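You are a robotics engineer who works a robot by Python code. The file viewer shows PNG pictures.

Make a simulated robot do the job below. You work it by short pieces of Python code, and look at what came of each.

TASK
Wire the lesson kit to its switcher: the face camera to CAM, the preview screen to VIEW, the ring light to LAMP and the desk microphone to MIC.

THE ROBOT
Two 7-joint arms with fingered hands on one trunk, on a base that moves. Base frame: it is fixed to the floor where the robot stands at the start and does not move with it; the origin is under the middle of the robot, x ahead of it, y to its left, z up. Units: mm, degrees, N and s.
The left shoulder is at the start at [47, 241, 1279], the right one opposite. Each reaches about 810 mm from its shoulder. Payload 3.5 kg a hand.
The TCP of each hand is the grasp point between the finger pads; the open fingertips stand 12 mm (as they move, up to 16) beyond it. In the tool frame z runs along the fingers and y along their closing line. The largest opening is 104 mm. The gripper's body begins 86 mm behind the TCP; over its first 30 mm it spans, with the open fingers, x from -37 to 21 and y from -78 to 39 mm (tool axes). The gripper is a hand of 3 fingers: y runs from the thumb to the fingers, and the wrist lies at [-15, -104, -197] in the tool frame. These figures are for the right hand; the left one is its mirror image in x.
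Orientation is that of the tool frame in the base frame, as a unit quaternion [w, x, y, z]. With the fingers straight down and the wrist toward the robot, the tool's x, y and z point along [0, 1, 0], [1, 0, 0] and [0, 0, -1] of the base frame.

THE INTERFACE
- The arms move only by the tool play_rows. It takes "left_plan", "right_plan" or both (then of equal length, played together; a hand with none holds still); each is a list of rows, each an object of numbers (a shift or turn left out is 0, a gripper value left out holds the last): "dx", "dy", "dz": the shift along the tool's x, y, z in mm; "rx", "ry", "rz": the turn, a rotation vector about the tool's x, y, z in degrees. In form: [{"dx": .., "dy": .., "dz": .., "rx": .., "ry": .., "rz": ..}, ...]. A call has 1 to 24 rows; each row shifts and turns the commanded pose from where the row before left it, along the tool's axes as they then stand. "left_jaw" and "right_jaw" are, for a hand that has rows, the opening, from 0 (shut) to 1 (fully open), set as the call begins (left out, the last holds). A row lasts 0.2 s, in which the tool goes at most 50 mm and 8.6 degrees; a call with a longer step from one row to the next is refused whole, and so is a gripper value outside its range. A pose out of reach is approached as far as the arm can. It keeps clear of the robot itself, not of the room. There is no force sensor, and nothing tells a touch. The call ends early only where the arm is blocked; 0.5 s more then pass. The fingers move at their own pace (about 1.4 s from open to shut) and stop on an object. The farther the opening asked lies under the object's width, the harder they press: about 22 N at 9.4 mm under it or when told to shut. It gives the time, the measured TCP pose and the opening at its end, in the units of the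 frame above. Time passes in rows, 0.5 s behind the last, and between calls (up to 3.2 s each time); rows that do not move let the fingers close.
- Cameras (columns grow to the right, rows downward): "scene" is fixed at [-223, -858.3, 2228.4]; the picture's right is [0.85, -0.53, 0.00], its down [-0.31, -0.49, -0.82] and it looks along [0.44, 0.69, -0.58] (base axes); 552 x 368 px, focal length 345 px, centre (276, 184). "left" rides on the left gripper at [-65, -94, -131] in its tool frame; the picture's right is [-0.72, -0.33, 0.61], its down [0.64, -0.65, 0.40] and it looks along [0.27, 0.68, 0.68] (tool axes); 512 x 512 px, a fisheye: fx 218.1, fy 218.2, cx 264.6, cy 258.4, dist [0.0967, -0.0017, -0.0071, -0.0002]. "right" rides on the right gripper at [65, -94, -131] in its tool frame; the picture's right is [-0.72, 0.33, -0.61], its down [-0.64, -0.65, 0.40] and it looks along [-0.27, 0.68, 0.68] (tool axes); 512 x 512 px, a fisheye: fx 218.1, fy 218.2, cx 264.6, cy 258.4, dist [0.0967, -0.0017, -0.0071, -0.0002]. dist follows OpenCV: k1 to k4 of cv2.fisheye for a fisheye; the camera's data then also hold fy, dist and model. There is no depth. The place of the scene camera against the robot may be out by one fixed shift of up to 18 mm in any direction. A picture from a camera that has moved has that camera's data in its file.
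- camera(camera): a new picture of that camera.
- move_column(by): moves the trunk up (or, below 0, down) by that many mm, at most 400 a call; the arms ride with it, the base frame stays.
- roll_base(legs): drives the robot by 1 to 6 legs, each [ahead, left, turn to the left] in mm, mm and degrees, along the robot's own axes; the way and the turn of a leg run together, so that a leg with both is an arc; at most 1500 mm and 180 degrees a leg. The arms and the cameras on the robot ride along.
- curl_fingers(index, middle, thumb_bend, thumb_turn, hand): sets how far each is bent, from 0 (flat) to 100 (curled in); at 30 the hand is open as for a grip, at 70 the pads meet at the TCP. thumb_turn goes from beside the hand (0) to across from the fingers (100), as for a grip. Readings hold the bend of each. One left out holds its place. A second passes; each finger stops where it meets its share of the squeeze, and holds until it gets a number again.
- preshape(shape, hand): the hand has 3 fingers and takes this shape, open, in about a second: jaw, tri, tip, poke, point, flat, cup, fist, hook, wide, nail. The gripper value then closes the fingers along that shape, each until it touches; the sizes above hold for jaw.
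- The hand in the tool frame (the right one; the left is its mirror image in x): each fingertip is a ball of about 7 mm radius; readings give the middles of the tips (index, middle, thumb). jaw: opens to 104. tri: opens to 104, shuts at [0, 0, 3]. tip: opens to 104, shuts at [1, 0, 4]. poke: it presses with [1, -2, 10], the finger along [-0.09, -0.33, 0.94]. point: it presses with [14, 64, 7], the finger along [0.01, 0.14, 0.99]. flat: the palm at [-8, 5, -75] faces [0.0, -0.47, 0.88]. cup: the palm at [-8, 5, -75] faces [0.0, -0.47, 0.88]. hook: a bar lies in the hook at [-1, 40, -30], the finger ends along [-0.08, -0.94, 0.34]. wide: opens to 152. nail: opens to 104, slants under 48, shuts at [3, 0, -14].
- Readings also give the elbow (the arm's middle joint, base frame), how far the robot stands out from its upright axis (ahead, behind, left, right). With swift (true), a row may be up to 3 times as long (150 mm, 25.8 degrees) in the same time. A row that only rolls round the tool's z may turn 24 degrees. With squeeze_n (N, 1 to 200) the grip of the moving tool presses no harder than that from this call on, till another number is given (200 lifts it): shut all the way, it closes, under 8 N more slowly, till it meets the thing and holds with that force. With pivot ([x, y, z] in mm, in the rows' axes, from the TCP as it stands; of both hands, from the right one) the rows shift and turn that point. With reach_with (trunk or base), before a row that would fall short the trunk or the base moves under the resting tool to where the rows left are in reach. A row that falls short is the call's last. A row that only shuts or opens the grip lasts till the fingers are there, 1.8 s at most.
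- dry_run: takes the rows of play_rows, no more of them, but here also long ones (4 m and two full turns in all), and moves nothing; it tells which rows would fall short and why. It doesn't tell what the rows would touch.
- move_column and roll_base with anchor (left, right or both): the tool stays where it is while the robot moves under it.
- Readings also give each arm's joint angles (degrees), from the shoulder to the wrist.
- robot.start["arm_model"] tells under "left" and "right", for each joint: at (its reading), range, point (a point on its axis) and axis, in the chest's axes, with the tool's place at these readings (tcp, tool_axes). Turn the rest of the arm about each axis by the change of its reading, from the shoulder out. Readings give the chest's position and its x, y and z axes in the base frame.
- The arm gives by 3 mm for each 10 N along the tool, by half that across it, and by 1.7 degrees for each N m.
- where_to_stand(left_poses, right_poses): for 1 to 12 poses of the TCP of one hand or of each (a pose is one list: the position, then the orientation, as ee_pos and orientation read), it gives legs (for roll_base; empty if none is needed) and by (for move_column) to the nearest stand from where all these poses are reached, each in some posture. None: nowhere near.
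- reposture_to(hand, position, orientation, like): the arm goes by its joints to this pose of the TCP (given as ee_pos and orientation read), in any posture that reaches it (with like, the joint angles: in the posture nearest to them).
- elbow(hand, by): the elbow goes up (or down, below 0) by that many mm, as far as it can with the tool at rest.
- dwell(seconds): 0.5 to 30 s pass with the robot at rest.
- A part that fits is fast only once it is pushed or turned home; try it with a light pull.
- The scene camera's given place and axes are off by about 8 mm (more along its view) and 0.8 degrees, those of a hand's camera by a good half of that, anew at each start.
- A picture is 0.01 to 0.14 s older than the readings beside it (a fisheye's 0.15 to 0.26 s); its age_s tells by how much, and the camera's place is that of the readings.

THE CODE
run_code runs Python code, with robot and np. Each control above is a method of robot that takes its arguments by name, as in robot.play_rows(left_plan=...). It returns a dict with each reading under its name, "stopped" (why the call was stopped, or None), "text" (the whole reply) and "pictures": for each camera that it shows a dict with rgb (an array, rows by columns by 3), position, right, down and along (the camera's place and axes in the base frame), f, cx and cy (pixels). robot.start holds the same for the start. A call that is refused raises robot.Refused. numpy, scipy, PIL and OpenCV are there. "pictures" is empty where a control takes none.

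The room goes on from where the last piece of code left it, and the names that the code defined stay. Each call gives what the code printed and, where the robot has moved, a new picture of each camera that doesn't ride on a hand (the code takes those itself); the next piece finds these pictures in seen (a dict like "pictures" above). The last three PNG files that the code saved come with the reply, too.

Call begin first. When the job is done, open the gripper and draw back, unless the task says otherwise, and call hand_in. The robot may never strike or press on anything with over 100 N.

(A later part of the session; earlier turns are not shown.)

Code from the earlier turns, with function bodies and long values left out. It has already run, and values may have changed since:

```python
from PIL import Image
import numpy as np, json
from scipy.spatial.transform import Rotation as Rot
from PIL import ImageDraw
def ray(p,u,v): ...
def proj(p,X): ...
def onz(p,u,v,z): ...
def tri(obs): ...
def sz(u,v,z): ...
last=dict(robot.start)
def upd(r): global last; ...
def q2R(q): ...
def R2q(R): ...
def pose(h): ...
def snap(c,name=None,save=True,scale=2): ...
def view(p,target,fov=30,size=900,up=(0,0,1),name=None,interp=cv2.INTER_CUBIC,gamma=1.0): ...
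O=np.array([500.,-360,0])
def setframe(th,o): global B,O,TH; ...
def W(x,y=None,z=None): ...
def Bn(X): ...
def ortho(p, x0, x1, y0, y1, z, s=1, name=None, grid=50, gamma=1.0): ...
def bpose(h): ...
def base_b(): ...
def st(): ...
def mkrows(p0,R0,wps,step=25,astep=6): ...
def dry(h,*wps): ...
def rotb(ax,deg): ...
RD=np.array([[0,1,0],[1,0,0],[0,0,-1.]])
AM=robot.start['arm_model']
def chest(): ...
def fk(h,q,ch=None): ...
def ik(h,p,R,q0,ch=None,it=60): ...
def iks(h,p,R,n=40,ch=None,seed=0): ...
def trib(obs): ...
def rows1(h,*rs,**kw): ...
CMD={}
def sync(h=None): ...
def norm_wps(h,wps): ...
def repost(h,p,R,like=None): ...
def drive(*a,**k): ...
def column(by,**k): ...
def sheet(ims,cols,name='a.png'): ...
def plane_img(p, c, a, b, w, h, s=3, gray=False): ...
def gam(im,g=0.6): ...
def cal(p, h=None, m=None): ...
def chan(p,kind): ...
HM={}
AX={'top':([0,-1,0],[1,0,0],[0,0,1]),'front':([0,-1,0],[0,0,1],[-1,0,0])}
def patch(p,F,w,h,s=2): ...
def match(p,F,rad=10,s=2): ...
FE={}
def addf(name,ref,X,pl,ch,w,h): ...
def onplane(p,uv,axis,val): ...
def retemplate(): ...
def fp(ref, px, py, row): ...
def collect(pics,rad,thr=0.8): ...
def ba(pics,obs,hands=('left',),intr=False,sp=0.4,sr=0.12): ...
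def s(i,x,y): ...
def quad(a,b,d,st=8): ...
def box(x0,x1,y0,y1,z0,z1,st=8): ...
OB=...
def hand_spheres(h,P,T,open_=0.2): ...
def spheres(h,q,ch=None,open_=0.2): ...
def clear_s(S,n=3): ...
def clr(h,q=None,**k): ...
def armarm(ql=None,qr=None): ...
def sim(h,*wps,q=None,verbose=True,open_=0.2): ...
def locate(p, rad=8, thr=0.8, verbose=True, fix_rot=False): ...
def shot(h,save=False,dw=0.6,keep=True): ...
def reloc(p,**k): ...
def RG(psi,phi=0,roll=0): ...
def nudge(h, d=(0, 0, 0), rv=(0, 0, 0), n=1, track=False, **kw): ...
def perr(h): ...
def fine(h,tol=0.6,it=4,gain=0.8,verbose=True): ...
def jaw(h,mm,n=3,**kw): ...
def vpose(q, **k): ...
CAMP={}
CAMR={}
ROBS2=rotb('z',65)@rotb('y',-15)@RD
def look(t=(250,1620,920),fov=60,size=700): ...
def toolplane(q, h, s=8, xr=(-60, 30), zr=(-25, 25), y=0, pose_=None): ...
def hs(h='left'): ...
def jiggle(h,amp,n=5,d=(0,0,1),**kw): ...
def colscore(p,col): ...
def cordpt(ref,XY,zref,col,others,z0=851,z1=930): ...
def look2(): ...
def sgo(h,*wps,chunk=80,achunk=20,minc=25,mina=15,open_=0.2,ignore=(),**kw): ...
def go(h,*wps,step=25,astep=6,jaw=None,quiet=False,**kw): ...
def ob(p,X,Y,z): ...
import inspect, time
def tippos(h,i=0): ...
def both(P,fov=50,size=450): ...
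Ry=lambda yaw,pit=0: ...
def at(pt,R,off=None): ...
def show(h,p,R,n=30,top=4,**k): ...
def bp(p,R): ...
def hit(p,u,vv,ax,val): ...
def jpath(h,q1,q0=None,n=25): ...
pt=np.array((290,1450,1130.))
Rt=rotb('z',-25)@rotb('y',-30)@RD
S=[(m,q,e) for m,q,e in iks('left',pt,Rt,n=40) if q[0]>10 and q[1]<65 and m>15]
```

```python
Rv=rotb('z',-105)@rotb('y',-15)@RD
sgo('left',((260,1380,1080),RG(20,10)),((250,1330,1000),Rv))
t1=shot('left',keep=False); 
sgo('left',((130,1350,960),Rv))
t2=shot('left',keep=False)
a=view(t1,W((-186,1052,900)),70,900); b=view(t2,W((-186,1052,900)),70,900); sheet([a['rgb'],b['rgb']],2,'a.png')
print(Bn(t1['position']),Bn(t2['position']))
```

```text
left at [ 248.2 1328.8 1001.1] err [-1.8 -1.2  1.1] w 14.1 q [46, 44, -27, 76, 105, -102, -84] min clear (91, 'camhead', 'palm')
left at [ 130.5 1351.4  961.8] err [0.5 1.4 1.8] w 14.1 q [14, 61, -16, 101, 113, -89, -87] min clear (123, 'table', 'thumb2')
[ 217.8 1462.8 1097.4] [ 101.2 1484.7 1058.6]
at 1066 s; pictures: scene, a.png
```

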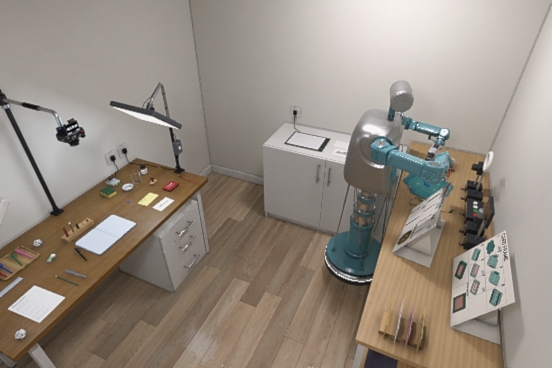

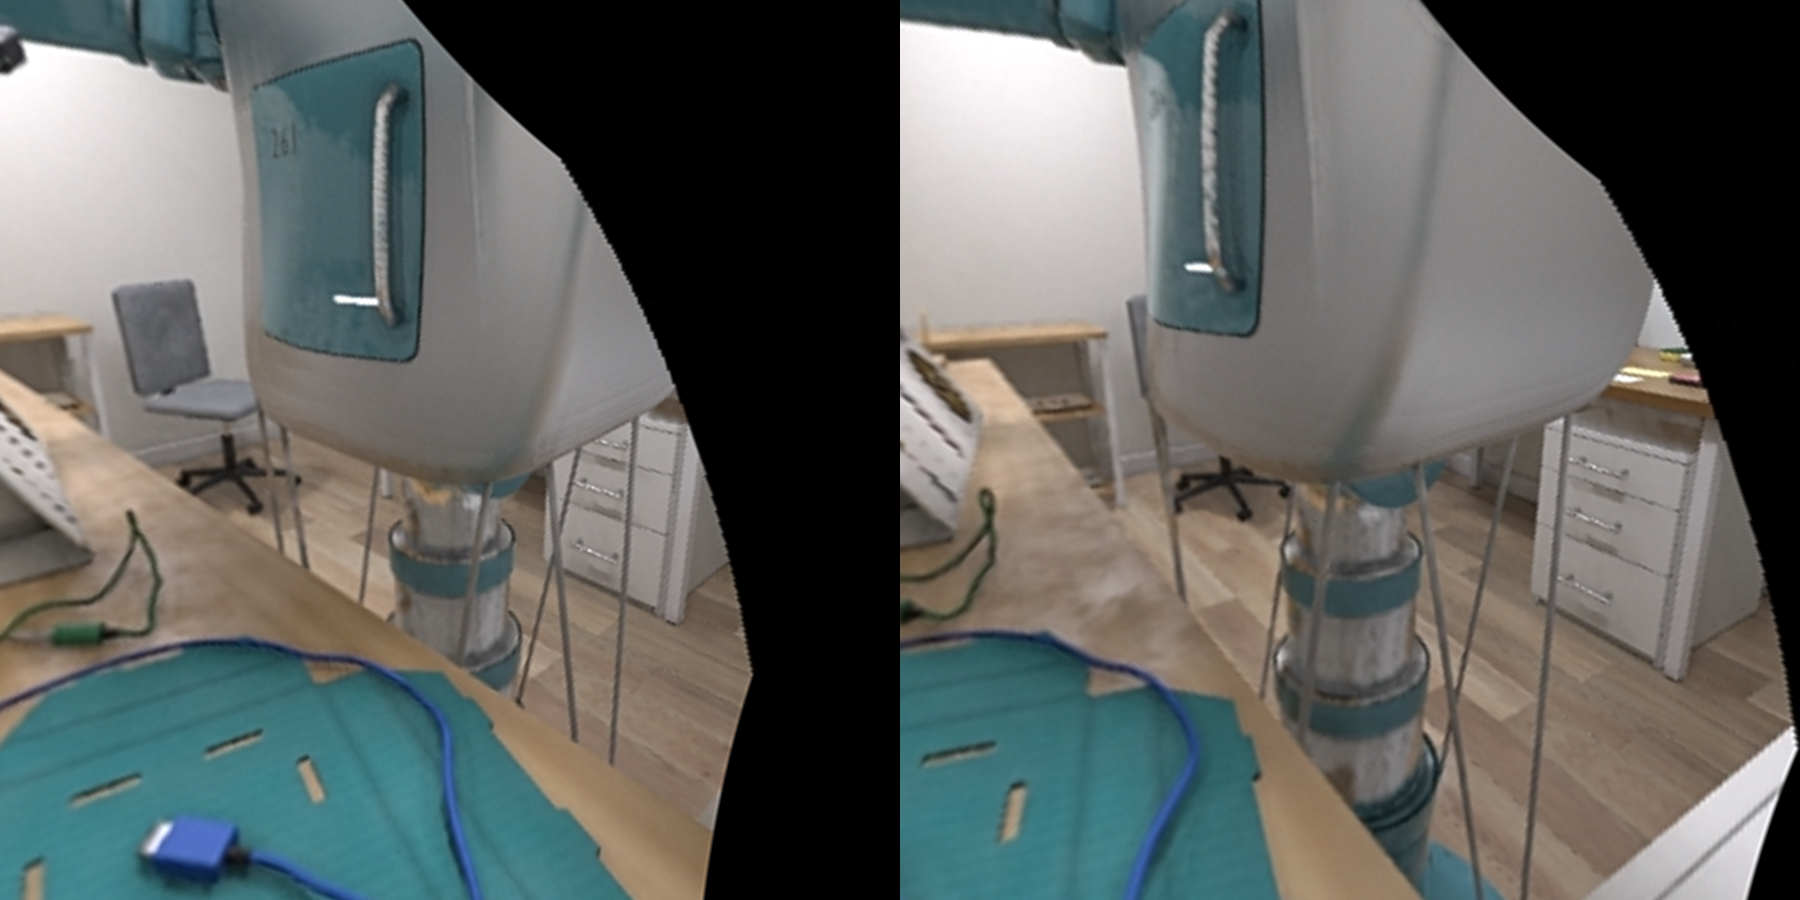

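```python
for nm,p1,p2 in [('rodL1',(488,482),(436,482)),('rodL2',(549,464),(519,464)),('rodB',(636,418),(666,418)),('door',(414,357),(354,333)),('handle',(392,318),(333,287)),('rodR',(262,410),(256,415))]:
    P,e=trib([(a,*p1),(b,*p2)]); d=P[:2]-base_b()[0]; print(nm,P,e,'r',round(np.linalg.norm(d)),'ang',round(np.degrees(np.arctan2(d[1],d[0]))))
print(chest())
```

```text
rodL1 [ -82.8 1193.4  935.4] [1.0, 1.0] r 175 ang 54
rodL2 [-132.2 1206.9  940.1] [0.2, 0.2] r 164 ang 71
rodB [-294.8 1182.   938.1] [1.9, 1.9] r 169 ang 130
door [ -56.7 1149.5 1017.4] [1.6, 1.6] r 162 ang 37
handle [ -52.3 1133.6 1041.7] [1.3, 1.3] r 157 ang 31
rodR [-65.3 920.9 928.3] [8.2, 8.2] r 179 ang -47
(array([-160.2, 1051.9, 1278.6]), array([[ 1. , -0. ,  0.1],
       [ 0. ,  1. ,  0. ],
       [-0.1,  0. ,  1. ]]))
at 1066 s; pictures: none, as the robot has not moved
```

```python
def chs(X,Y,hd,dz=0):
    Rz=rotb('z',hd); return np.array([X,Y,1278.+dz])+Rz@np.array([26,0,0.]), Rz@rotb('y',4.7)
def armclr(h,q,ch=None,skip=('finger','thumb2','knuckle')):
    return clear_s([s for s in spheres(h,q,ch) if s[2] not in skip],1)[0]
def bestq(h,p,R,ch=None,n=10):
    lo,hi=np.array(AM[h]['range']).T; out=[]
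    for q0 in ([80,10,-90,80,60,-50,0],[50,20,-50,80,70,-60,-60],[100,20,-120,80,90,-30,-60],[60,40,-70,90,100,-60,-80],[80,5,-111,77,33,-58,74],[110,30,-130,70,120,-40,-100]):
        q,ok=ik(h,np.array(p,float),R,q0,ch,it=80)
        if ok:
            m=np.min(np.minimum(q-lo,hi-q)); c=armclr(h,q,ch); out.append((min(m*2,c[0]),round(m),c,np.round(q).astype(int).tolist()))
    out.sort(key=lambda a:-a[0]); return out
PS=dict(pickA=at((325,1028,859),RG(68,10)),pickB=at((142,1056,859),RG(-45,10)),mic=at((372,965,881),RG(0,15)),micro=at((372,866,881),RG(0,15)),screen=at((372,756,881),RG(0,10)))
for stand in [(-195,990,-15,0),(-205,1000,-30,0),(-210,1000,-45,0),(-210,960,-45,-20),(-210,1000,-60,0)]:
    print(stand); ch=chs(*stand)
    for k,(p,R) in PS.items():
        o=bestq('left',p,R,ch); print('   ',k,o[0][1:] if o else None)
```

```text
(-195, 990, -15, 0)
    pickA (45, (32, 'card', 'cam'), [58, 38, -86, 99, 18, -68, 67])
    pickB (35, (45, 'table', 'thumb'), [69, 52, -105, 109, 99, -40, -82])
    mic (53, (16, 'boxes', 'palm2'), [72, 32, -94, 73, 90, -31, -46])
    micro (37, (17, 'boxes', 'palm2'), [71, 14, -91, 57, 86, -33, -42])
    screen None
(-205, 1000, -30, 0)
    pickA (34, (32, 'card', 'cam'), [53, 55, -85, 110, 16, -70, 79])
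    pickB (25, (45, 'table', 'thumb'), [71, 69, -114, 119, 96, -28, -78])
    mic (48, (16, 'boxes', 'palm2'), [72, 54, -99, 88, 80, -23, -29])
    micro (53, (17, 'boxes', 'palm2'), [71, 37, -94, 76, 73, -29, -21])
    screen (36, (2, 'card', 'fore'), [71, 13, -87, 44, 90, -36, -40])
(-210, 1000, -45, 0)
    pickA (24, (32, 'card', 'cam'), [46, 75, -87, 120, 11, -68, 94])
    pickB (18, (45, 'table', 'thumb'), [-8, 87, -44, 126, 93, -20, -80])
    mic (43, (17, 'boxes', 'palm2'), [41, 76, -68, 101, 69, -23, -21])
    micro (50, (17, 'boxes', 'palm2'), [69, 61, -97, 93, 59, -24, -1])
    screen (55, (14, 'boxes', 'palm2'), [71, 41, -92, 71, 77, -30, -15])
(-210, 960, -45, -20)
    pickA (18, (32, 'card', 'cam'), [47, 84, -90, 126, 10, -64, 95])
    pickB (16, (45, 'table', 'thumb'), [59, 97, -113, 128, 109, -20, -99])
    mic (39, (17, 'boxes', 'palm2'), [4, 79, -27, 105, 77, -27, -33])
    micro (45, (17, 'boxes', 'palm2'), [70, 69, -97, 99, 62, -24, -5])
    screen (55, (14, 'boxes', 'palm2'), [72, 50, -92, 82, 75, -31, -12])
(-210, 1000, -60, 0)
    pickA (17, (32, 'card', 'cam'), [38, 91, -95, 127, 1, -65, 116])
    pickB (15, (45, 'table', 'thumb'), [31, 99, -105, 129, 55, 7, -44])
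    mic (35, (16, 'boxes', 'palm2'), [62, 97, -107, 109, 18, -5, 38])
    micro (39, (17, 'boxes', 'palm2'), [60, 83, -95, 105, 38, -17, 23])
    screen (52, (14, 'boxes', 'palm2'), [68, 66, -95, 89, 63, -24, 5])
at 1066 s; pictures: none, as the robot has not moved
```

```python
from scipy import ndimage as ndi
GO=np.array([-400,400,840.]); GS=6.; GN=(165,245,130)
occ=np.zeros(GN,bool)
for k,P_ in OB.items():
    I=np.round((P_-GO)/GS).astype(int); m=np.all((I>=0)&(I<GN),1); occ[tuple(I[m].T)]=True
occ[int((-7-GO[0])/GS):,:,:int((851-GO[2])/GS)+1]=True
DF=(ndi.distance_transform_edt(~occ)*GS).astype(np.float32)
def df(P_):
    I=np.clip((P_-GO)/GS,0,np.array(GN)-1.001); return ndi.map_coordinates(DF,I.reshape(-1,3).T,order=1).reshape(P_.shape[:-1])
def vfk(h,Q,ch=None):
    m=AM[h]; c,C=ch if ch is not None else chest(); N=len(Q)
    R=np.tile(np.eye(3),(N,1,1));t=np.zeros((N,3));pts=[]
    for i in range(7):
        a=np.array(m['axis'][i]);a=a/np.linalg.norm(a);p=np.array(m['point'][i])
        pts.append(R@p+t); Ri=Rot.from_rotvec(a[None]*np.radians(Q[:,i]-m['at'][i])[:,None]).as_matrix()
        t=np.einsum('nij,nj->ni',R,p-Ri@p)+t;R=R@Ri
    P=R@np.array(m['tcp'])+t; T=R@np.array(m['tool_axes']).T
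    return P@C.T+c, C@T, np.stack(pts,1)@C.T+c
def vsph(h,Q,ch=None):
    P,T,pts=vfk(h,Q,ch); L=hand_spheres(h,np.zeros(3),np.eye(3),0.2)
    c=np.array([s[0] for s in L]+[[0,5,0]]); r=[s[1] for s in L]+[16]
    S=[P[:,None]+np.einsum('nij,kj->nki',T,c)]
    t=np.linspace(0,1,8); S.append(pts[:,3,None]*(1-t)[None,:,None]+pts[:,5,None]*t[None,:,None]); r+=list(55-10*t)
    t=np.linspace(0.2,1,6); S.append(pts[:,1,None]*(1-t)[None,:,None]+pts[:,3,None]*t[None,:,None]); r+=[58]*6
    return P,T,np.concatenate(S,1),np.array(r,float)
def trunkd(S,ch):
    c,C=ch; L=(S-c)@C; d=np.abs(L-np.array([-20,0,-130]))-np.array([100,130,170]); return np.linalg.norm(np.maximum(d,0),axis=-1)-45
print(HM['right'].shape,HM['right'].dtype, CAMP['right'], np.round(CAMR['right'],2))
HD={h:ndi.distance_transform_edt(HM[h]>0) for h in HM}
def obs_search(h,target,want,qo,ch=None,q0=None,minc=35,mina=35,wq=0.05,seed=0,iters=40,N=600,los=True,also=None):
    ch=chest() if ch is None else ch; o='left' if h=='right' else 'right'
    _,_,So,ro=vsph(o,np.atleast_2d(np.array(qo,float)),ch); So1=So[0]; ro1=ro; ro=np.tile(ro,len(So)); So=So.reshape(-1,3)
    lo,hi=np.array(AM[h]['range']).T; q0=np.array(last[h+'_joint angles'] if q0 is None else q0,float); target=np.array(target,float); want=np.array(want,float)
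    def pix(Rc,cam,t):
        d=np.einsum('nji,nj->ni',Rc,t-cam); th=np.arccos(d[:,2]/np.linalg.norm(d,axis=1)); td=th*(1+0.0967*th**2-0.0017*th**4-0.0071*th**6); rr=np.hypot(d[:,0],d[:,1])+1e-9
        u=264.6+218*td*d[:,0]/rr; v=258.4+218*td*d[:,1]/rr
        return th,ndi.map_coordinates(HD[h],[np.clip(v,0,511),np.clip(u,0,511)],order=1)
    def cost(Q,info=False):
        P,T,S,r=vsph(h,Q,ch); cam=P+T@CAMP[h]; Rc=T@CAMR[h]
        c=(df(S)-r).min(1); tr=(trunkd(S[:,:19],ch)-r[:19]).min(1); a=(np.linalg.norm(S[:,:,None]-So[None,None],axis=-1)-r[None,:,None]-ro).min((1,2))
        m=np.minimum(Q-lo,hi-Q).min(1); th,hd=pix(Rc,cam,target)
        J=np.linalg.norm(cam-want,axis=1)+5*np.maximum(0,minc-c)+5*np.maximum(0,mina-a)+5*np.maximum(0,20-tr)+5*np.maximum(0,12-m)+5*np.maximum(0,np.degrees(th)-48)+2*np.maximum(0,40-hd)+wq*np.abs(Q-q0).sum(1)
        if also is not None:
            th2,hd2=pix(Rc,cam,np.array(also,float)); J=J+3*np.maximum(0,np.degrees(th2)-52)+1*np.maximum(0,20-hd2)
        if info: return dict(cam=np.round(cam[0]),dist=round(np.linalg.norm(cam[0]-target)),clear=round(c[0]),arms=round(a[0]),margin=round(m[0]),off=round(np.degrees(th[0])),mask=round(hd[0]),J=round(J[0])),P[0],T[0]
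        return J
    rng=np.random.default_rng(seed); Q=np.clip(q0+rng.normal(0,45,(N*5,7)),lo,hi); J=cost(Q); i=np.argsort(J)[:N//3]; Q=Q[i]; J=J[i]; n=len(Q)
    for it in range(iters*4):
        a,b,c=rng.integers(0,n,(3,n)); best=Q[np.argsort(J)[rng.integers(0,n//6,n)]]
        V=np.clip(Q+0.6*(best-Q)+0.6*(Q[a]-Q[b]),lo,hi); Jv=cost(V); m=Jv<J; Q[m]=V[m]; J[m]=Jv[m]
    q=Q[J.argmin()]; inf,P,T=cost(q[None],True); print(np.round(q).astype(int).tolist(),inf,'tcp',np.round(P),'z',np.round(T[:,2],2).tolist()); return q,P,T
ch1=chs(-195,990,-15)
ql=[bestq('left',*at((x,965,881),RG(0,15)),ch1)[0][3] for x in (335,372)]
t0=time.time()
for want in [(330,830,1050),(380,900,1120),(200,930,1000),(150,990,930)]:
    obs_search('right',(385,965,881),want,ql,ch1)
print(time.time()-t0)
```

```text
(512, 512) uint8 [  60.7  -91.2 -127.9] [[-0.7 -0.6 -0.3]
 [ 0.3 -0.7  0.7]
 [-0.6  0.4  0.7]]
[100, -4, -135, 51, 43, 29, 4] {'cam': array([ 331.,  830., 1062.]), 'dist': 232, 'clear': 35, 'arms': 35, 'margin': 12, 'off': 47, 'mask': 85, 'J': 25} tcp [ 439.  959. 1052.] z [0.8, 0.28, -0.54]
[86, -11, -93, 47, 62, -31, -101] {'cam': array([ 368.,  876., 1131.]), 'dist': 266, 'clear': 45, 'arms': 35, 'margin': 12, 'off': 48, 'mask': 63, 'J': 43} tcp [ 488.  985. 1083.] z [0.99, 0.02, -0.14]
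[92, -11, -121, 91, 58, -45, -49] {'cam': array([ 144.,  928., 1025.]), 'dist': 283, 'clear': 35, 'arms': 35, 'margin': 12, 'off': 44, 'mask': 99, 'J': 71} tcp [ 222. 1022.  910.] z [0.8, -0.04, -0.6]
[68, -11, -117, 85, -3, -53, -6] {'cam': array([110., 987., 928.]), 'dist': 280, 'clear': 35, 'arms': 35, 'margin': 12, 'off': 48, 'mask': 81, 'J': 53} tcp [ 245. 1084.  899.] z [0.95, -0.09, -0.31]
16.939202785491943
at 1066 s; pictures: none, as the robot has not moved
```

```python
sgo('left',((200,1370,1080),RG(10,10)),((260,1400,1120),RG(40,10)))
sgo('right',((210,1130,1290),ROBS2))
for stand in [(-190,1020,0),(-195,990,0),(-195,990,-15)]:
    ch=chs(*stand); print(clear_s(spheres('right',last['right_joint angles'],ch),1),clear_s(spheres('left',last['left_joint angles'],ch),1))
drive(-197,990,-15); st()
```

```text
left at [ 260.2 1400.7 1119.3] err [ 0.2  0.7 -0.7] w 14.1 q [39, 69, -15, 114, 86, -78, -22] min clear (131, 'camhead', 'finger')
right at [ 210.2 1130.6 1290.8] err [0.2 0.6 0.8] w 0.0 q [124, 24, -90, 108, 98, -46, 28] min clear (137, 'card', 'thumb')
[(234, 'card', 'thumb2')] [(122, 'camhead', 'finger')]
[(220, 'card', 'thumb2')] [(125, 'camhead', 'finger')]
[(195, 'card', 'finger')] [(82, 'ring', 'knuckle')]
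base (array([-203.6,  989. ]), np.float64(-14.899999999999999))
left [ 324.8 1207.6 1119.4] x [0.893, 0.414, 0.178] y [0.42, -0.907, -0.0] z [0.162, 0.075, -0.984] w 14.1 
   q [38.8, 69.2, -15.4, 113.8, 85.5, -77.5, -22.3] elb [  66.2 1455.7 1199.8]
right [ 207.7  960.4 1288.5] x [-0.763, 0.646, 0.002] y [0.625, 0.737, 0.257] z [0.165, 0.197, -0.966] w 0.0 
   q [124.4, 24.3, -89.8, 107.6, 98.4, -45.5, 27.8] elb [  -1.5  586.5 1423.6]
base (array([-203.6,  989. ]), np.float64(-14.899999999999999)) chest [-172.   981.4 1280.6] t 1076.0
at 1076 s; pictures: scene
```

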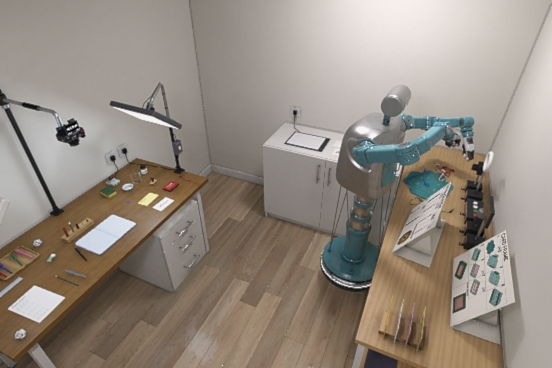

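```python
l=shot('left',keep=False); r=shot('right',keep=False,dw=0); locate(l,rad=12); locate(r,rad=12)
sim('left',at((290,1120,1000),RG(50,10)),at((325,1028,930),RG(68,10)),at((325,1028,859),RG(68,10)))
sgo('left',at((290,1120,1000),RG(50,10)))
l2=shot('left',keep=False); locate(l2,rad=12)
sheet([np.array(ortho(reloc(x),270,390,960,1100,858,6,grid=10)) for x in (l2,r)],2,'a.png')
```

```text
15 shift [12.14, 13.03, 3.01] rot [-1.7, 2.02, -0.51] rms 1.44
few 0
[ 293.5 1124.1  986.7] ok q [28, 54, -31, 128, 38, -77, 21] margin 16 clear (85, 'ring', 'finger') arms (184, 'wrist', 'finger')
[ 327.  1033.   916.7] ok q [34, 28, -44, 108, 11, -85, 36] margin 30 clear (28, 'card', 'cam') arms (159, 'wrist', 'finger')
[ 327.  1033.   845.7] ok q [29, 27, -46, 99, 6, -73, 38] margin 42 clear (5, 'table', 'finger') arms (195, 'wrist', 'finger')
left at [ 294.  1123.1  988.5] err [ 0.6 -1.   1.8] w 14.1 q [27, 53, -30, 128, 38, -77, 20] min clear (93, 'ring', 'knuckle')
16 shift [-3.29, 6.16, -0.13] rot [-0.62, -0.12, -0.15] rms 1.9
at 1080 s; pictures: scene, a.png
```

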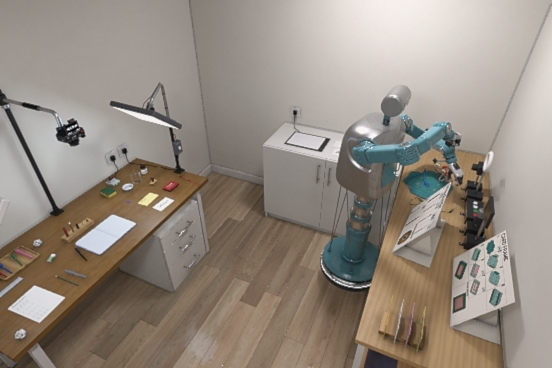

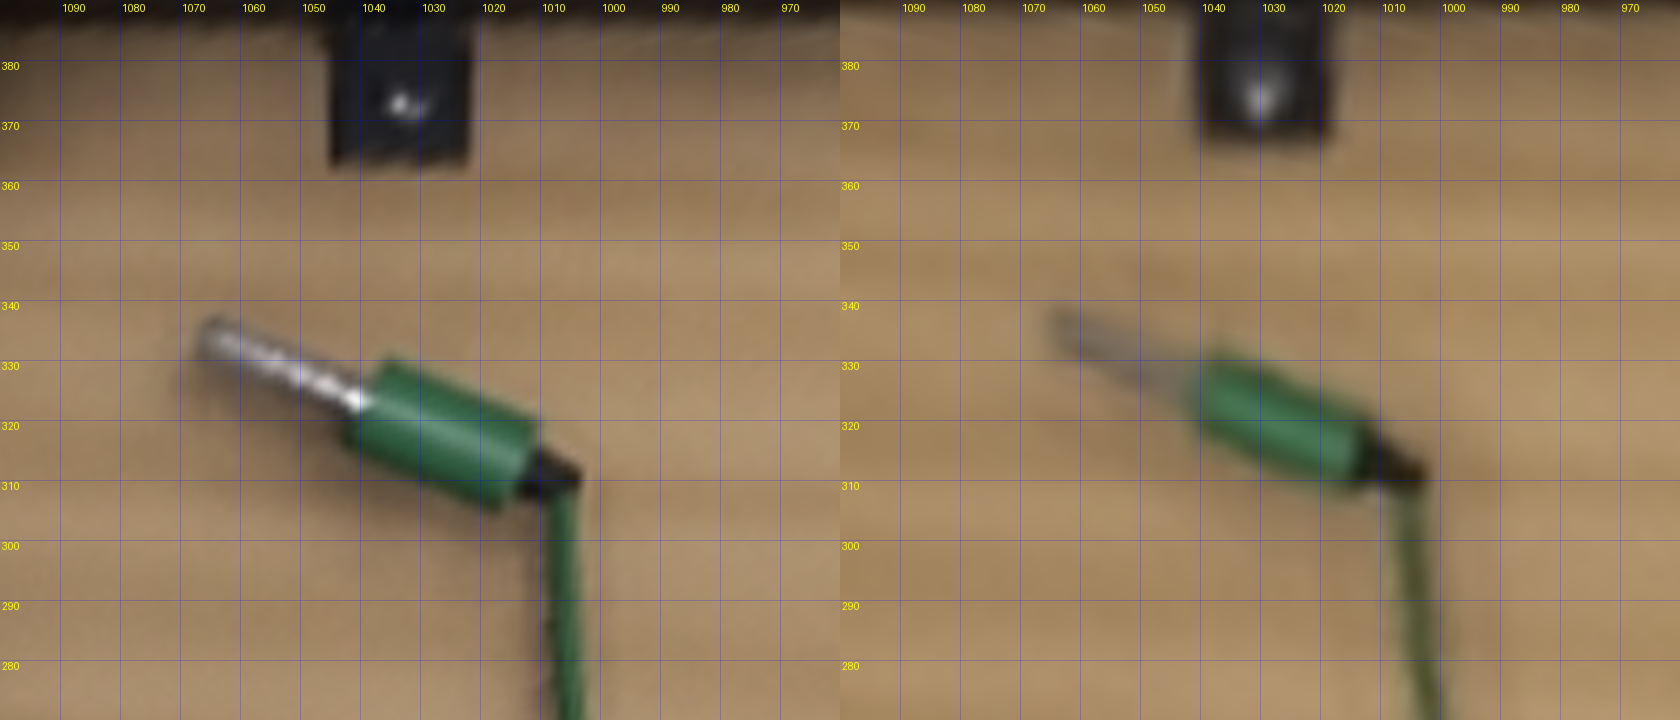

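```python
for n,F in FE.items():
    m=match(l2,F,10)
    if m: print(n,np.round(F['X'],1),np.round(m[0]-proj(l2,W(F['X'])),2),round(float(m[1]),2))
```

```text
tOUTc [ 390.5 1305.7  900.2] [-0.1 -0.8] 0.91
sCAMERA [ 390.  1305.8  881.2] [-0.3 -0.6] 0.81
sPOWER [ 390.3 1196.   881.2] [-0.8 -3.4] 0.22
tVIEW [ 391.1 1009.2  900.1] [ 0.2 -1.5] 0.88
tMIC [391.1 965.4 900.2] [ 0.2 -1.4] 0.9
sCAM [ 390.6 1053.2  880.8] [ 0.2 -1.6] 0.75
sVIEW [ 390.7 1009.3  880.9] [ 0.2 -1.4] 0.7
sMIC [390.9 965.5 880.8] [ 0.3 -1.4] 0.72
tOUTm [391.4 865.4 899.5] [ 0.2 -1. ] 0.89
sMICRO [391.  865.6 880.6] [ 0.1 -1.1] 0.81
k0 [ 227.7 1298.4  853.3] [-1.2 -1.6] 0.99
k1 [ 202.9 1220.   853.3] [-3.8 -3.8] 0.99
k2 [ 164.7 1189.5  853.4] [-4.7 -5.4] 0.98
k8 [ 205.7 1152.   853.6] [-7.2 -4.2] 0.99
k10 [ 269.5 1349.9  853.5] [-1.1  0. ] 0.91
k11 [ 321.9 1306.5  853.9] [-1.7 -0.1] 1.0
k12 [ 274.9 1156.8  853.9] [-5.7 -2.1] 0.99
k13 [ 194.7 1126.2  853.7] [-6.8 -5.8] 0.99
b3 [ 435.  1011.3  911.8] [ 0.2 -1.4] 0.99
b4 [435.7 971.7 911.9] [ 0.2 -1.2] 0.99
at 1080 s; pictures: none, as the robot has not moved
```

```python
KF={n:FE.pop(n) for n in list(FE) if n[0]=='k'}
for x in (l,l2): locate(x,rad=5)
q=reloc(l2,rad=5); A_=[];B_=[]
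for n,F in KF.items():
    for x in (reloc(l,rad=5),q):
        m=match(x,F,14)
        if m and m[1]>0.9: A_.append(F['X'][:2]); B_.append(np.array(onplane(x,m[0],2,F['X'][2]))[:2])
A_=np.array(A_);B_=np.array(B_); a0=A_-A_.mean(0); b0=B_-B_.mean(0)
ang=np.degrees(np.arctan2((a0[:,0]*b0[:,1]-a0[:,1]*b0[:,0]).sum(),(a0*b0).sum())); print(len(A_),'blank shift',(B_-A_).mean(0),'turn',ang,'max',np.linalg.norm(B_-A_,axis=1).max())
print(AX)
for n,F in FE.items(): print(n,F['pl'],F['ch'],F['w'],F['h'],np.round(F['X'],1).tolist())
sheet([np.array(ortho(q,270,390,960,1100,858,6,grid=10)),view(q,W((390,1000,880)),90,840)['rgb'][:720]],2,'a.png')
```

```text
5 shift [0.97, 1.44, -0.26] rot [-0.05, -0.04, 0.03] rms 0.04
8 shift [0.34, 2.73, -1.06] rot [-0.14, -0.04, -0.06] rms 0.05
17 blank shift [5.2 0.2] turn 1.8521614273456148 max 8.792592758601062
{'top': ([0, -1, 0], [1, 0, 0], [0, 0, 1]), 'front': ([0, -1, 0], [0, 0, 1], [-1, 0, 0])}
tOUTc front gray 40 16 [390.5, 1305.7, 900.2]
sCAMERA front gray 24 13 [390.0, 1305.8, 881.2]
tPOWER front gray 44 14 [390.7, 1196.3, 900.3]
sPOWER front gray 14 14 [390.3, 1196.0, 881.2]
tLAMP front gray 42 15 [390.8, 1097.5, 900.2]
tCAM front gray 42 15 [391.0, 1053.1, 900.1]
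tVIEW front gray 42 15 [391.1, 1009.2, 900.1]
tMIC front gray 38 15 [391.1, 965.4, 900.2]
sLAMP front gray 14 14 [390.3, 1097.2, 880.9]
sCAM front gray 24 13 [390.6, 1053.2, 880.8]
sVIEW front gray 24 13 [390.7, 1009.3, 880.9]
sMIC front gray 14 14 [390.9, 965.5, 880.8]
tOUTm front gray 40 16 [391.4, 865.4, 899.5]
sMICRO front gray 14 14 [391.0, 865.6, 880.6]
b1 top max 34 34 [435.6, 1091.0, 912.0]
b2 top max 34 34 [433.3, 1052.5, 911.9]
b3 top max 34 34 [435.0, 1011.3, 911.8]
b4 top max 34 34 [435.7, 971.7, 911.9]
at 1080 s; pictures: a.png
```

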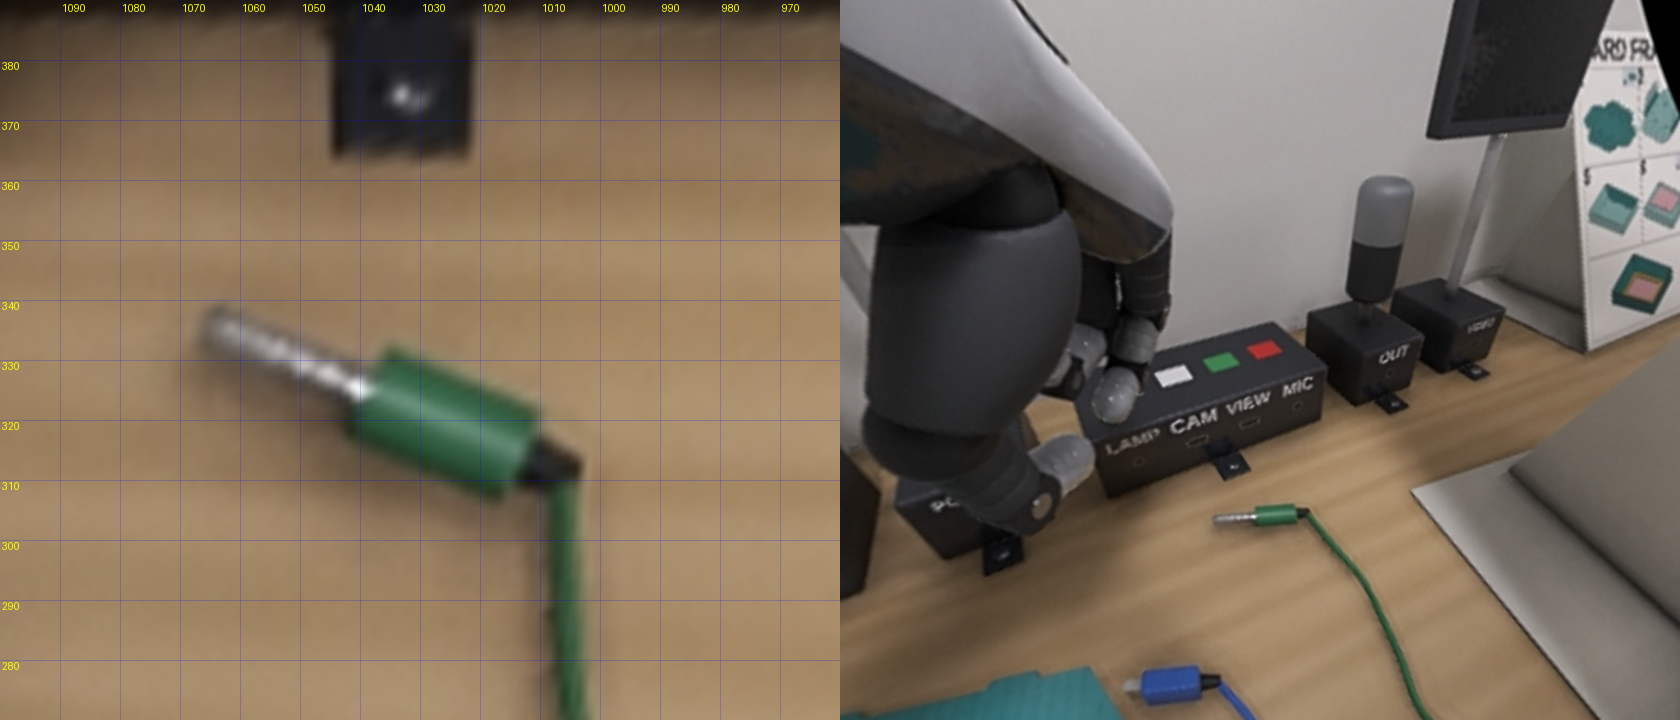

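```python
def setO(sh):
    global O
    O=O-B@np.array(sh,float)
    for h in CMD: CMD[h]=(CMD[h][0]+np.array(sh,float),CMD[h][1])
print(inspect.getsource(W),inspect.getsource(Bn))
def offs(q,rad=4):
    v=vpose(q); p,R=q['other'][q['hand']]
    return None if v is None else (v[0]-p, np.degrees(Rot.from_matrix(v[1]@R.T).as_rotvec()))
print(offs(l),offs(l2))
jaw('left',26,3,squeeze_n=5)
Rp=RG(69,10)
sgo('left',at((318.2,1021.8,890),Rp),minc=20,ignore=('table',))
l3=shot('left',keep=False); print(offs(l3)); locate(l3,rad=4); hs('left')
q=reloc(l3,rad=4)
sheet([np.array(ortho(q,270,390,960,1100,858,6,grid=10)),view(q,W((330,1020,870)),60,840)['rgb'][:720]],2,'a.png')
```

```text
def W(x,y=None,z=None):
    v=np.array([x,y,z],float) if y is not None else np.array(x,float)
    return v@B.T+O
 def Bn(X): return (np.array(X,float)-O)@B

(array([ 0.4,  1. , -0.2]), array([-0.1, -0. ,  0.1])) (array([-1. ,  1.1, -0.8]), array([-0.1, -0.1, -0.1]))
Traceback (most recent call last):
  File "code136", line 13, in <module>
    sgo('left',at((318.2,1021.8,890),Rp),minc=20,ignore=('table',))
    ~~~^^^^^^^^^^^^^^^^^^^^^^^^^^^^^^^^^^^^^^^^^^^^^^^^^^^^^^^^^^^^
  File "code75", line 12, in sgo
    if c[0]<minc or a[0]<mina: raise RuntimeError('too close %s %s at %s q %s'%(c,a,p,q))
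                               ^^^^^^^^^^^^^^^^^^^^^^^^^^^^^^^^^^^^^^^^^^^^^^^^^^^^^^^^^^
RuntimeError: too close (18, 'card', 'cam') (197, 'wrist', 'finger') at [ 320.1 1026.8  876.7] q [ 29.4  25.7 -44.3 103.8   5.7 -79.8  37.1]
at 1082 s; pictures: scene
```

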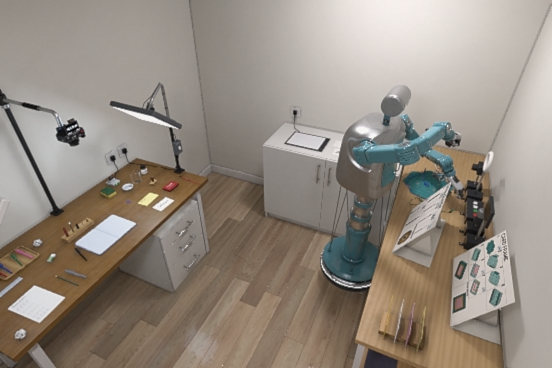

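```python
st(); r=shot('right',keep=False)
p,R=bpose('left'); cam=p+R@CAMP['left']; print(cam, clr('left'))
v=view(r,W(cam),60,900,up=W((1,0,0))-W((0,0,0)))
im=Image.fromarray(v['rgb']); d=ImageDraw.Draw(im)
for t in np.linspace(0,1,12):
    u=proj(v,W(np.array([104,947,851])*(1-t)+t*np.array([254,928,1113]))); d.ellipse([u[0]-3,u[1]-3,u[0]+3,u[1]+3],outline=(255,0,0))
c=p+R@np.array([-65,-94,-140]); u=proj(v,W(c)); rr=25*v['f']/np.linalg.norm(W(c)-v['position']); d.ellipse([u[0]-rr,u[1]-rr,u[0]+rr,u[1]+rr],outline=(255,255,0))
im.save('a.png')
```

```text
left [ 307.4 1074.9  931.5] x [0.5, 0.848, 0.173] y [0.861, -0.508, -0.001] z [0.087, 0.15, -0.985] w 26.4 
   q [28.5, 38.9, -38.8, 118.0, 20.2, -80.4, 28.6] elb [  71.3 1345.9 1063.7]
right [ 207.  961. 1289.] x [-0.763, 0.646, 0.002] y [0.625, 0.738, 0.254] z [0.163, 0.195, -0.967] w 0.0 
   q [124.4, 24.3, -89.8, 107.6, 98.4, -45.5, 27.8] elb [  -1.2  585.5 1421.5]
base (array([-203.6,  989. ]), np.float64(-14.899999999999999)) chest [-172.2  982.3 1280.9] t 1082.0
[ 185.6 1048.3 1042. ] [(59, 'boxes', 'finger'), (91, 'table', 'finger'), (93, 'card', 'cam')]
at 1083 s; pictures: scene, a.png
```

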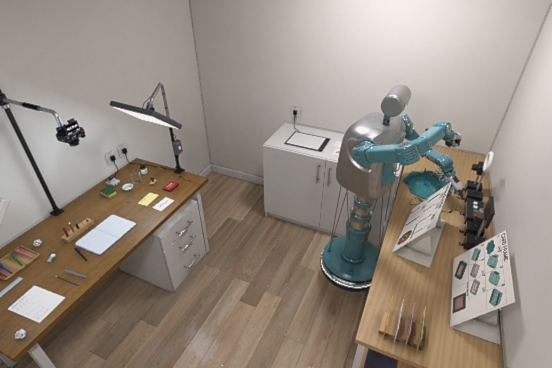

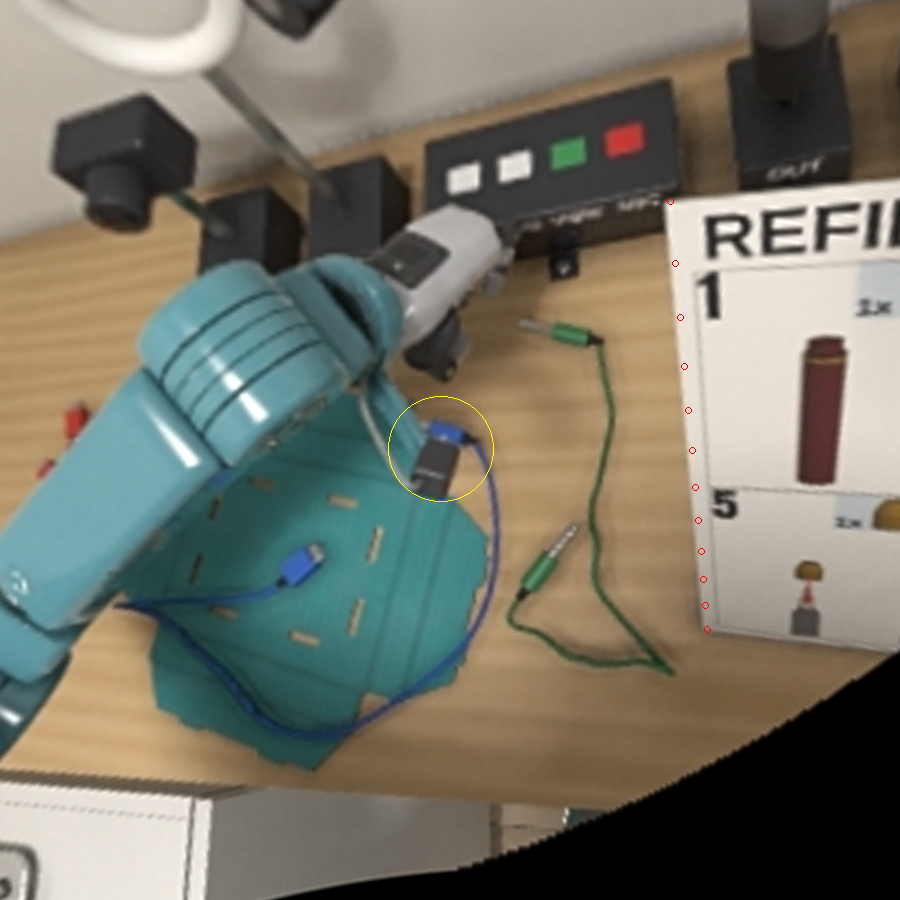

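```python
sgo('left',at((318.2,1021.8,885),Rp),minc=12,ignore=('table',))
l3=shot('left',keep=False); print(offs(l3)); locate(l3,rad=4); hs('left'); print(bpose('left')[0]-CMD['left'][0])
q=reloc(l3,rad=4)
sheet([np.array(ortho(l3,270,390,960,1100,858,6,grid=10)),view(q,W((330,1020,870)),60,840)['rgb'][:720]],2,'a.png')
```

```text
left at [ 321.5 1026.7  871.4] err [ 1.4 -0.1 -0.3] w 26.4 q [29, 26, -44, 103, 6, -79, 37] min clear (19, 'card', 'cam')
(array([-0.7,  1. ,  0.4]), array([ 0. , -0.1, -0. ]))
6 shift [-0.96, 0.24, 1.56] rot [0.02, -0.0, -0.04] rms 0.05
  z [ 320.7 1026.1  872.5] w 26.4 [[-1.5, 19.8, -14.5], [8.4, -3.9, -46.9], [-2.0, -20.6, -14.8]] [71.0, 93.0, 50.0, 100.0]
[ 0.5 -0.7  0.8]
at 1084 s; pictures: scene, a.png
```

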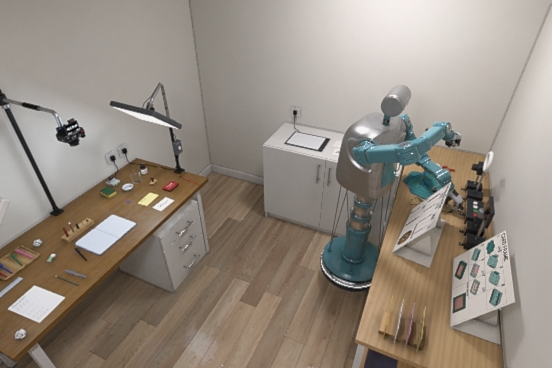

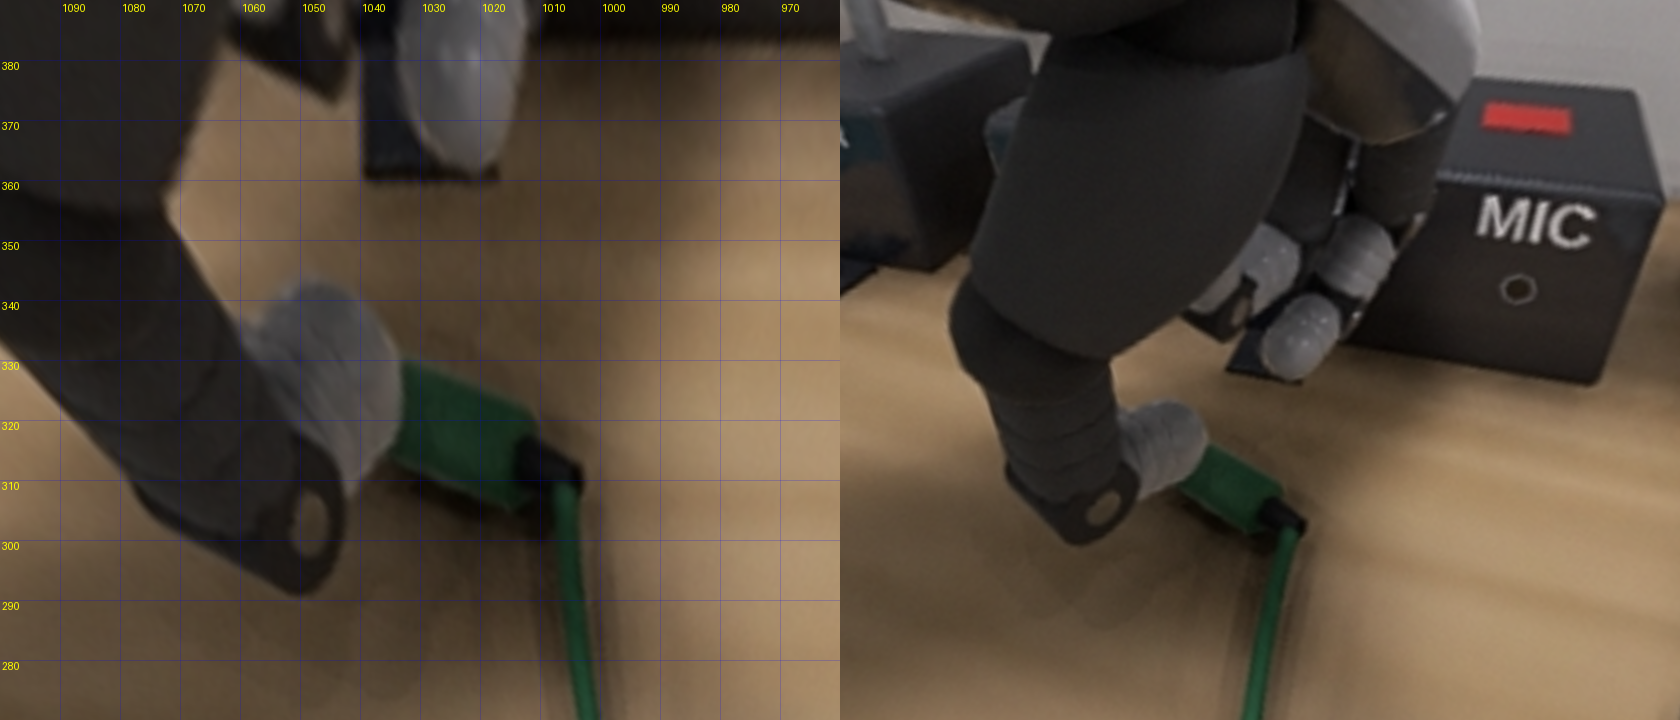

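```python
setO((-0.6,1.0,0))
go('left',at((318.2,1021.8,864),Rp),step=8); print(bpose('left')[0]-CMD['left'][0])
for z in (861,859.5,858.5):
    go('left',at((318.2,1021.8,z),Rp),step=8,quiet=True); print(z,bpose('left')[0]-CMD['left'][0],last['left_fingertips'])
l4=shot('left',keep=False,dw=0.3)
jaw('left',0,10,squeeze_n=5); hs('left')
l5=shot('left',keep=False); print(offs(l5)); r=shot('right',keep=False,dw=0)
t=W((318,1022,858))
sheet([view(l4,t,35,600,gamma=.7)['rgb'],view(l5,t,35,600,gamma=.7)['rgb'],view(r,t,15,600)['rgb']],3,'a.png')
```

```text
left at [ 321.2 1027.   850.1] err [ 1.   0.2 -0.6] [-0.1 -0.  -0.1] w 26.4
[ 1.   0.2 -0.6]
861 [ 0.1  0.2 -1.2] [[-1.5, 19.8, -14.5], [8.4, -3.9, -46.9], [-2.0, -20.6, -14.8]]
859.5 [-0.2  0.1 -0.1] [[-1.5, 19.8, -14.5], [8.4, -3.9, -46.9], [-2.0, -20.6, -14.8]]
858.5 [-0.2  0.1  0.8] [[-1.5, 19.8, -14.5], [8.4, -3.9, -46.9], [-2.0, -20.6, -14.8]]
Traceback (most recent call last):
  File "code139", line 6, in <module>
    l4=shot('left',keep=False,dw=0.3)
  File "code29", line 18, in shot
    if dw: upd(robot.dwell(seconds=dw))
               ~~~~~~~~~~~^^^^^^^^^^^^
Refused: 0.3 is not a number from 0.5 to 30
at 1087 s; pictures: scene
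```

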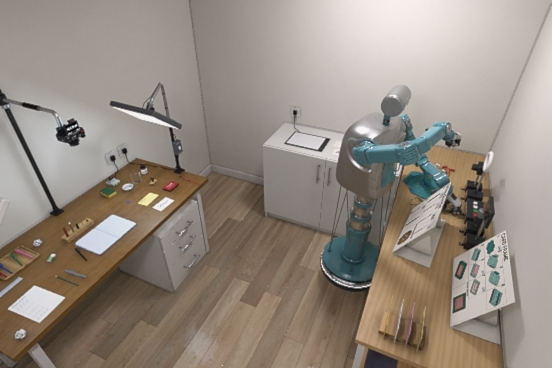

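```python
go('left',at((318.2,1021.8,857.8),Rp),step=8,quiet=True); print(bpose('left')[0]-CMD['left'][0],last['left_fingertips'])
l4=shot('left',keep=False,dw=0.5)
jaw('left',0,10,squeeze_n=5); hs('left')
l5=shot('left',keep=False); print(offs(l5)); r=shot('right',keep=False,dw=0)
t=W((318,1022,858))
sheet([view(l4,t,35,600,gamma=.7)['rgb'],view(l5,t,35,600,gamma=.7)['rgb'],view(r,t,15,600)['rgb']],3,'a.png')
```

```text
[-0.4  0.2  0.3] [[-1.5, 19.8, -14.5], [8.4, -3.9, -46.9], [-2.0, -20.6, -14.8]]
  z [ 319.6 1027.   844.8] w 8.8 [[-4.8, 11.5, -13.7], [9.4, -4.2, -57.3], [-3.4, -14.0, -15.4]] [74.0, 100.0, 50.0, 100.0]
(array([-1. , -0.7,  1.4]), array([ 0. , -0.1, -0.1]))
at 1091 s; pictures: scene, a.png
```

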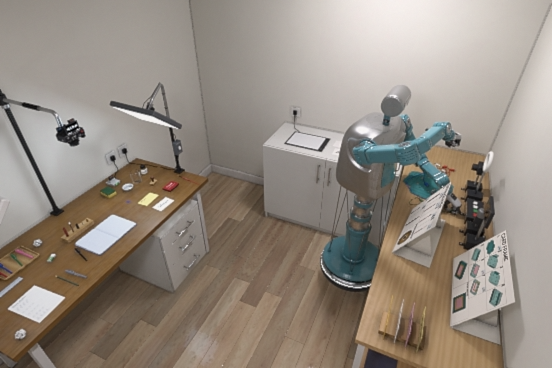

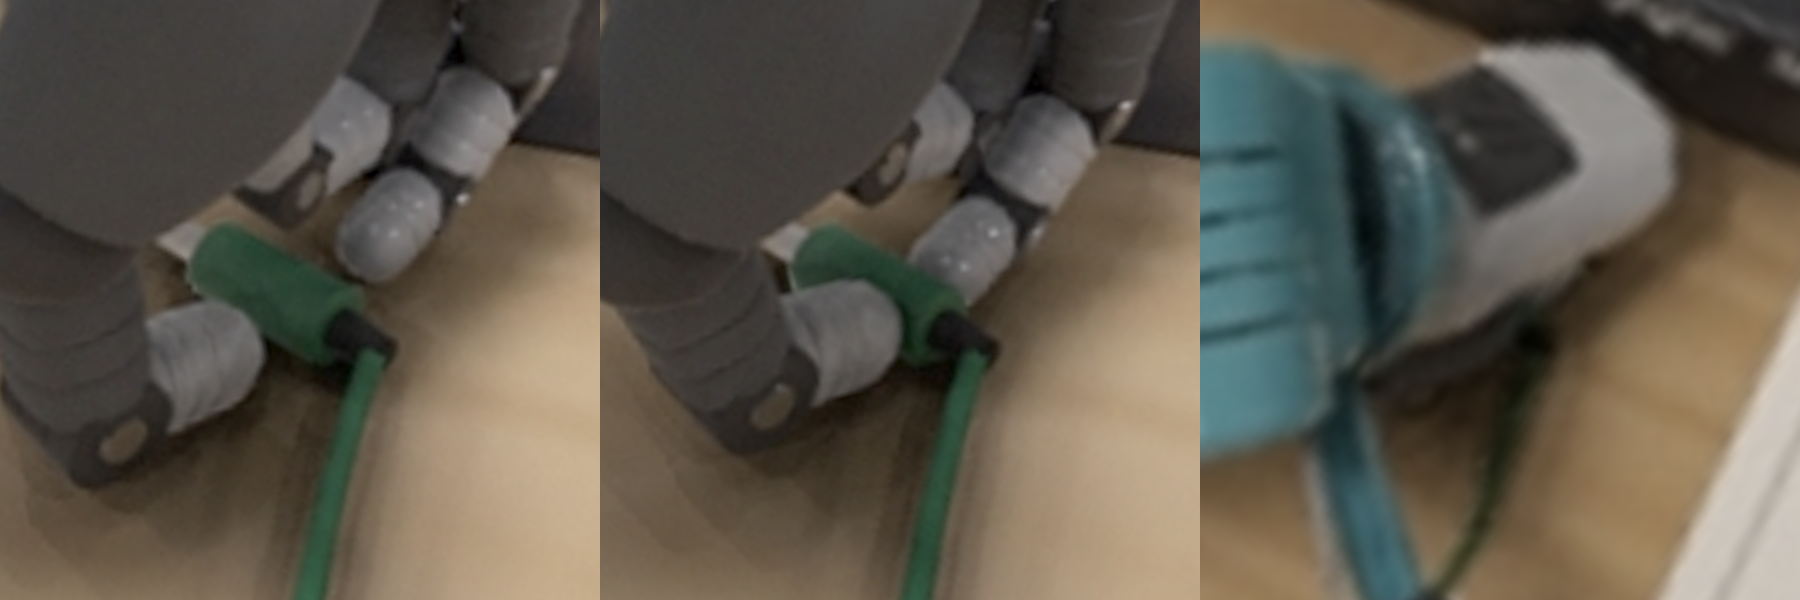

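```python
def own(h,q,fov=22,size=450,c=(-3,0,-14)):
    Rc=np.array([q['right'],q['down'],q['along']]).T; Rt=Rc@CAMR[h].T; P=q['position']-Rt@CAMP[h]
    return view(q,P+Rt@np.array(c,float),fov,size,up=-Rt[:,2],gamma=.7)['rgb']
ims=[own('left',l5)]
go('left',at((318.2,1021.8,900),Rp),step=8); q=shot('left',keep=False); ims.append(own('left',q)); hs('left')
for k in range(2):
    q=shot('left',keep=False,dw=5); ims.append(own('left',q)); hs('left')
sheet(ims,4,'a.png')
```

```text
left at [ 319.3 1026.9  886.4] err [-0.8  0.  -0.3] [-0.1 -0.  -0.1] w 8.8
  z [ 319.4 1026.8  886. ] w 8.8 [[-4.8, 11.5, -13.7], [9.4, -4.2, -57.3], [-3.4, -14.0, -15.4]] [74.0, 100.0, 50.0, 100.0]
  z [ 319.3 1026.7  886. ] w 8.0 [[-4.5, 9.7, -13.0], [8.7, -1.8, -56.9], [-2.2, -13.9, -14.0]] [74.0, 100.0, 50.0, 100.0]
  z [ 319.3 1026.7  886. ] w 7.9 [[-2.7, 10.2, -13.0], [8.7, -1.8, -56.9], [-3.5, -14.0, -15.0]] [74.0, 100.0, 50.0, 100.0]
at 1103 s; pictures: scene, a.png
```

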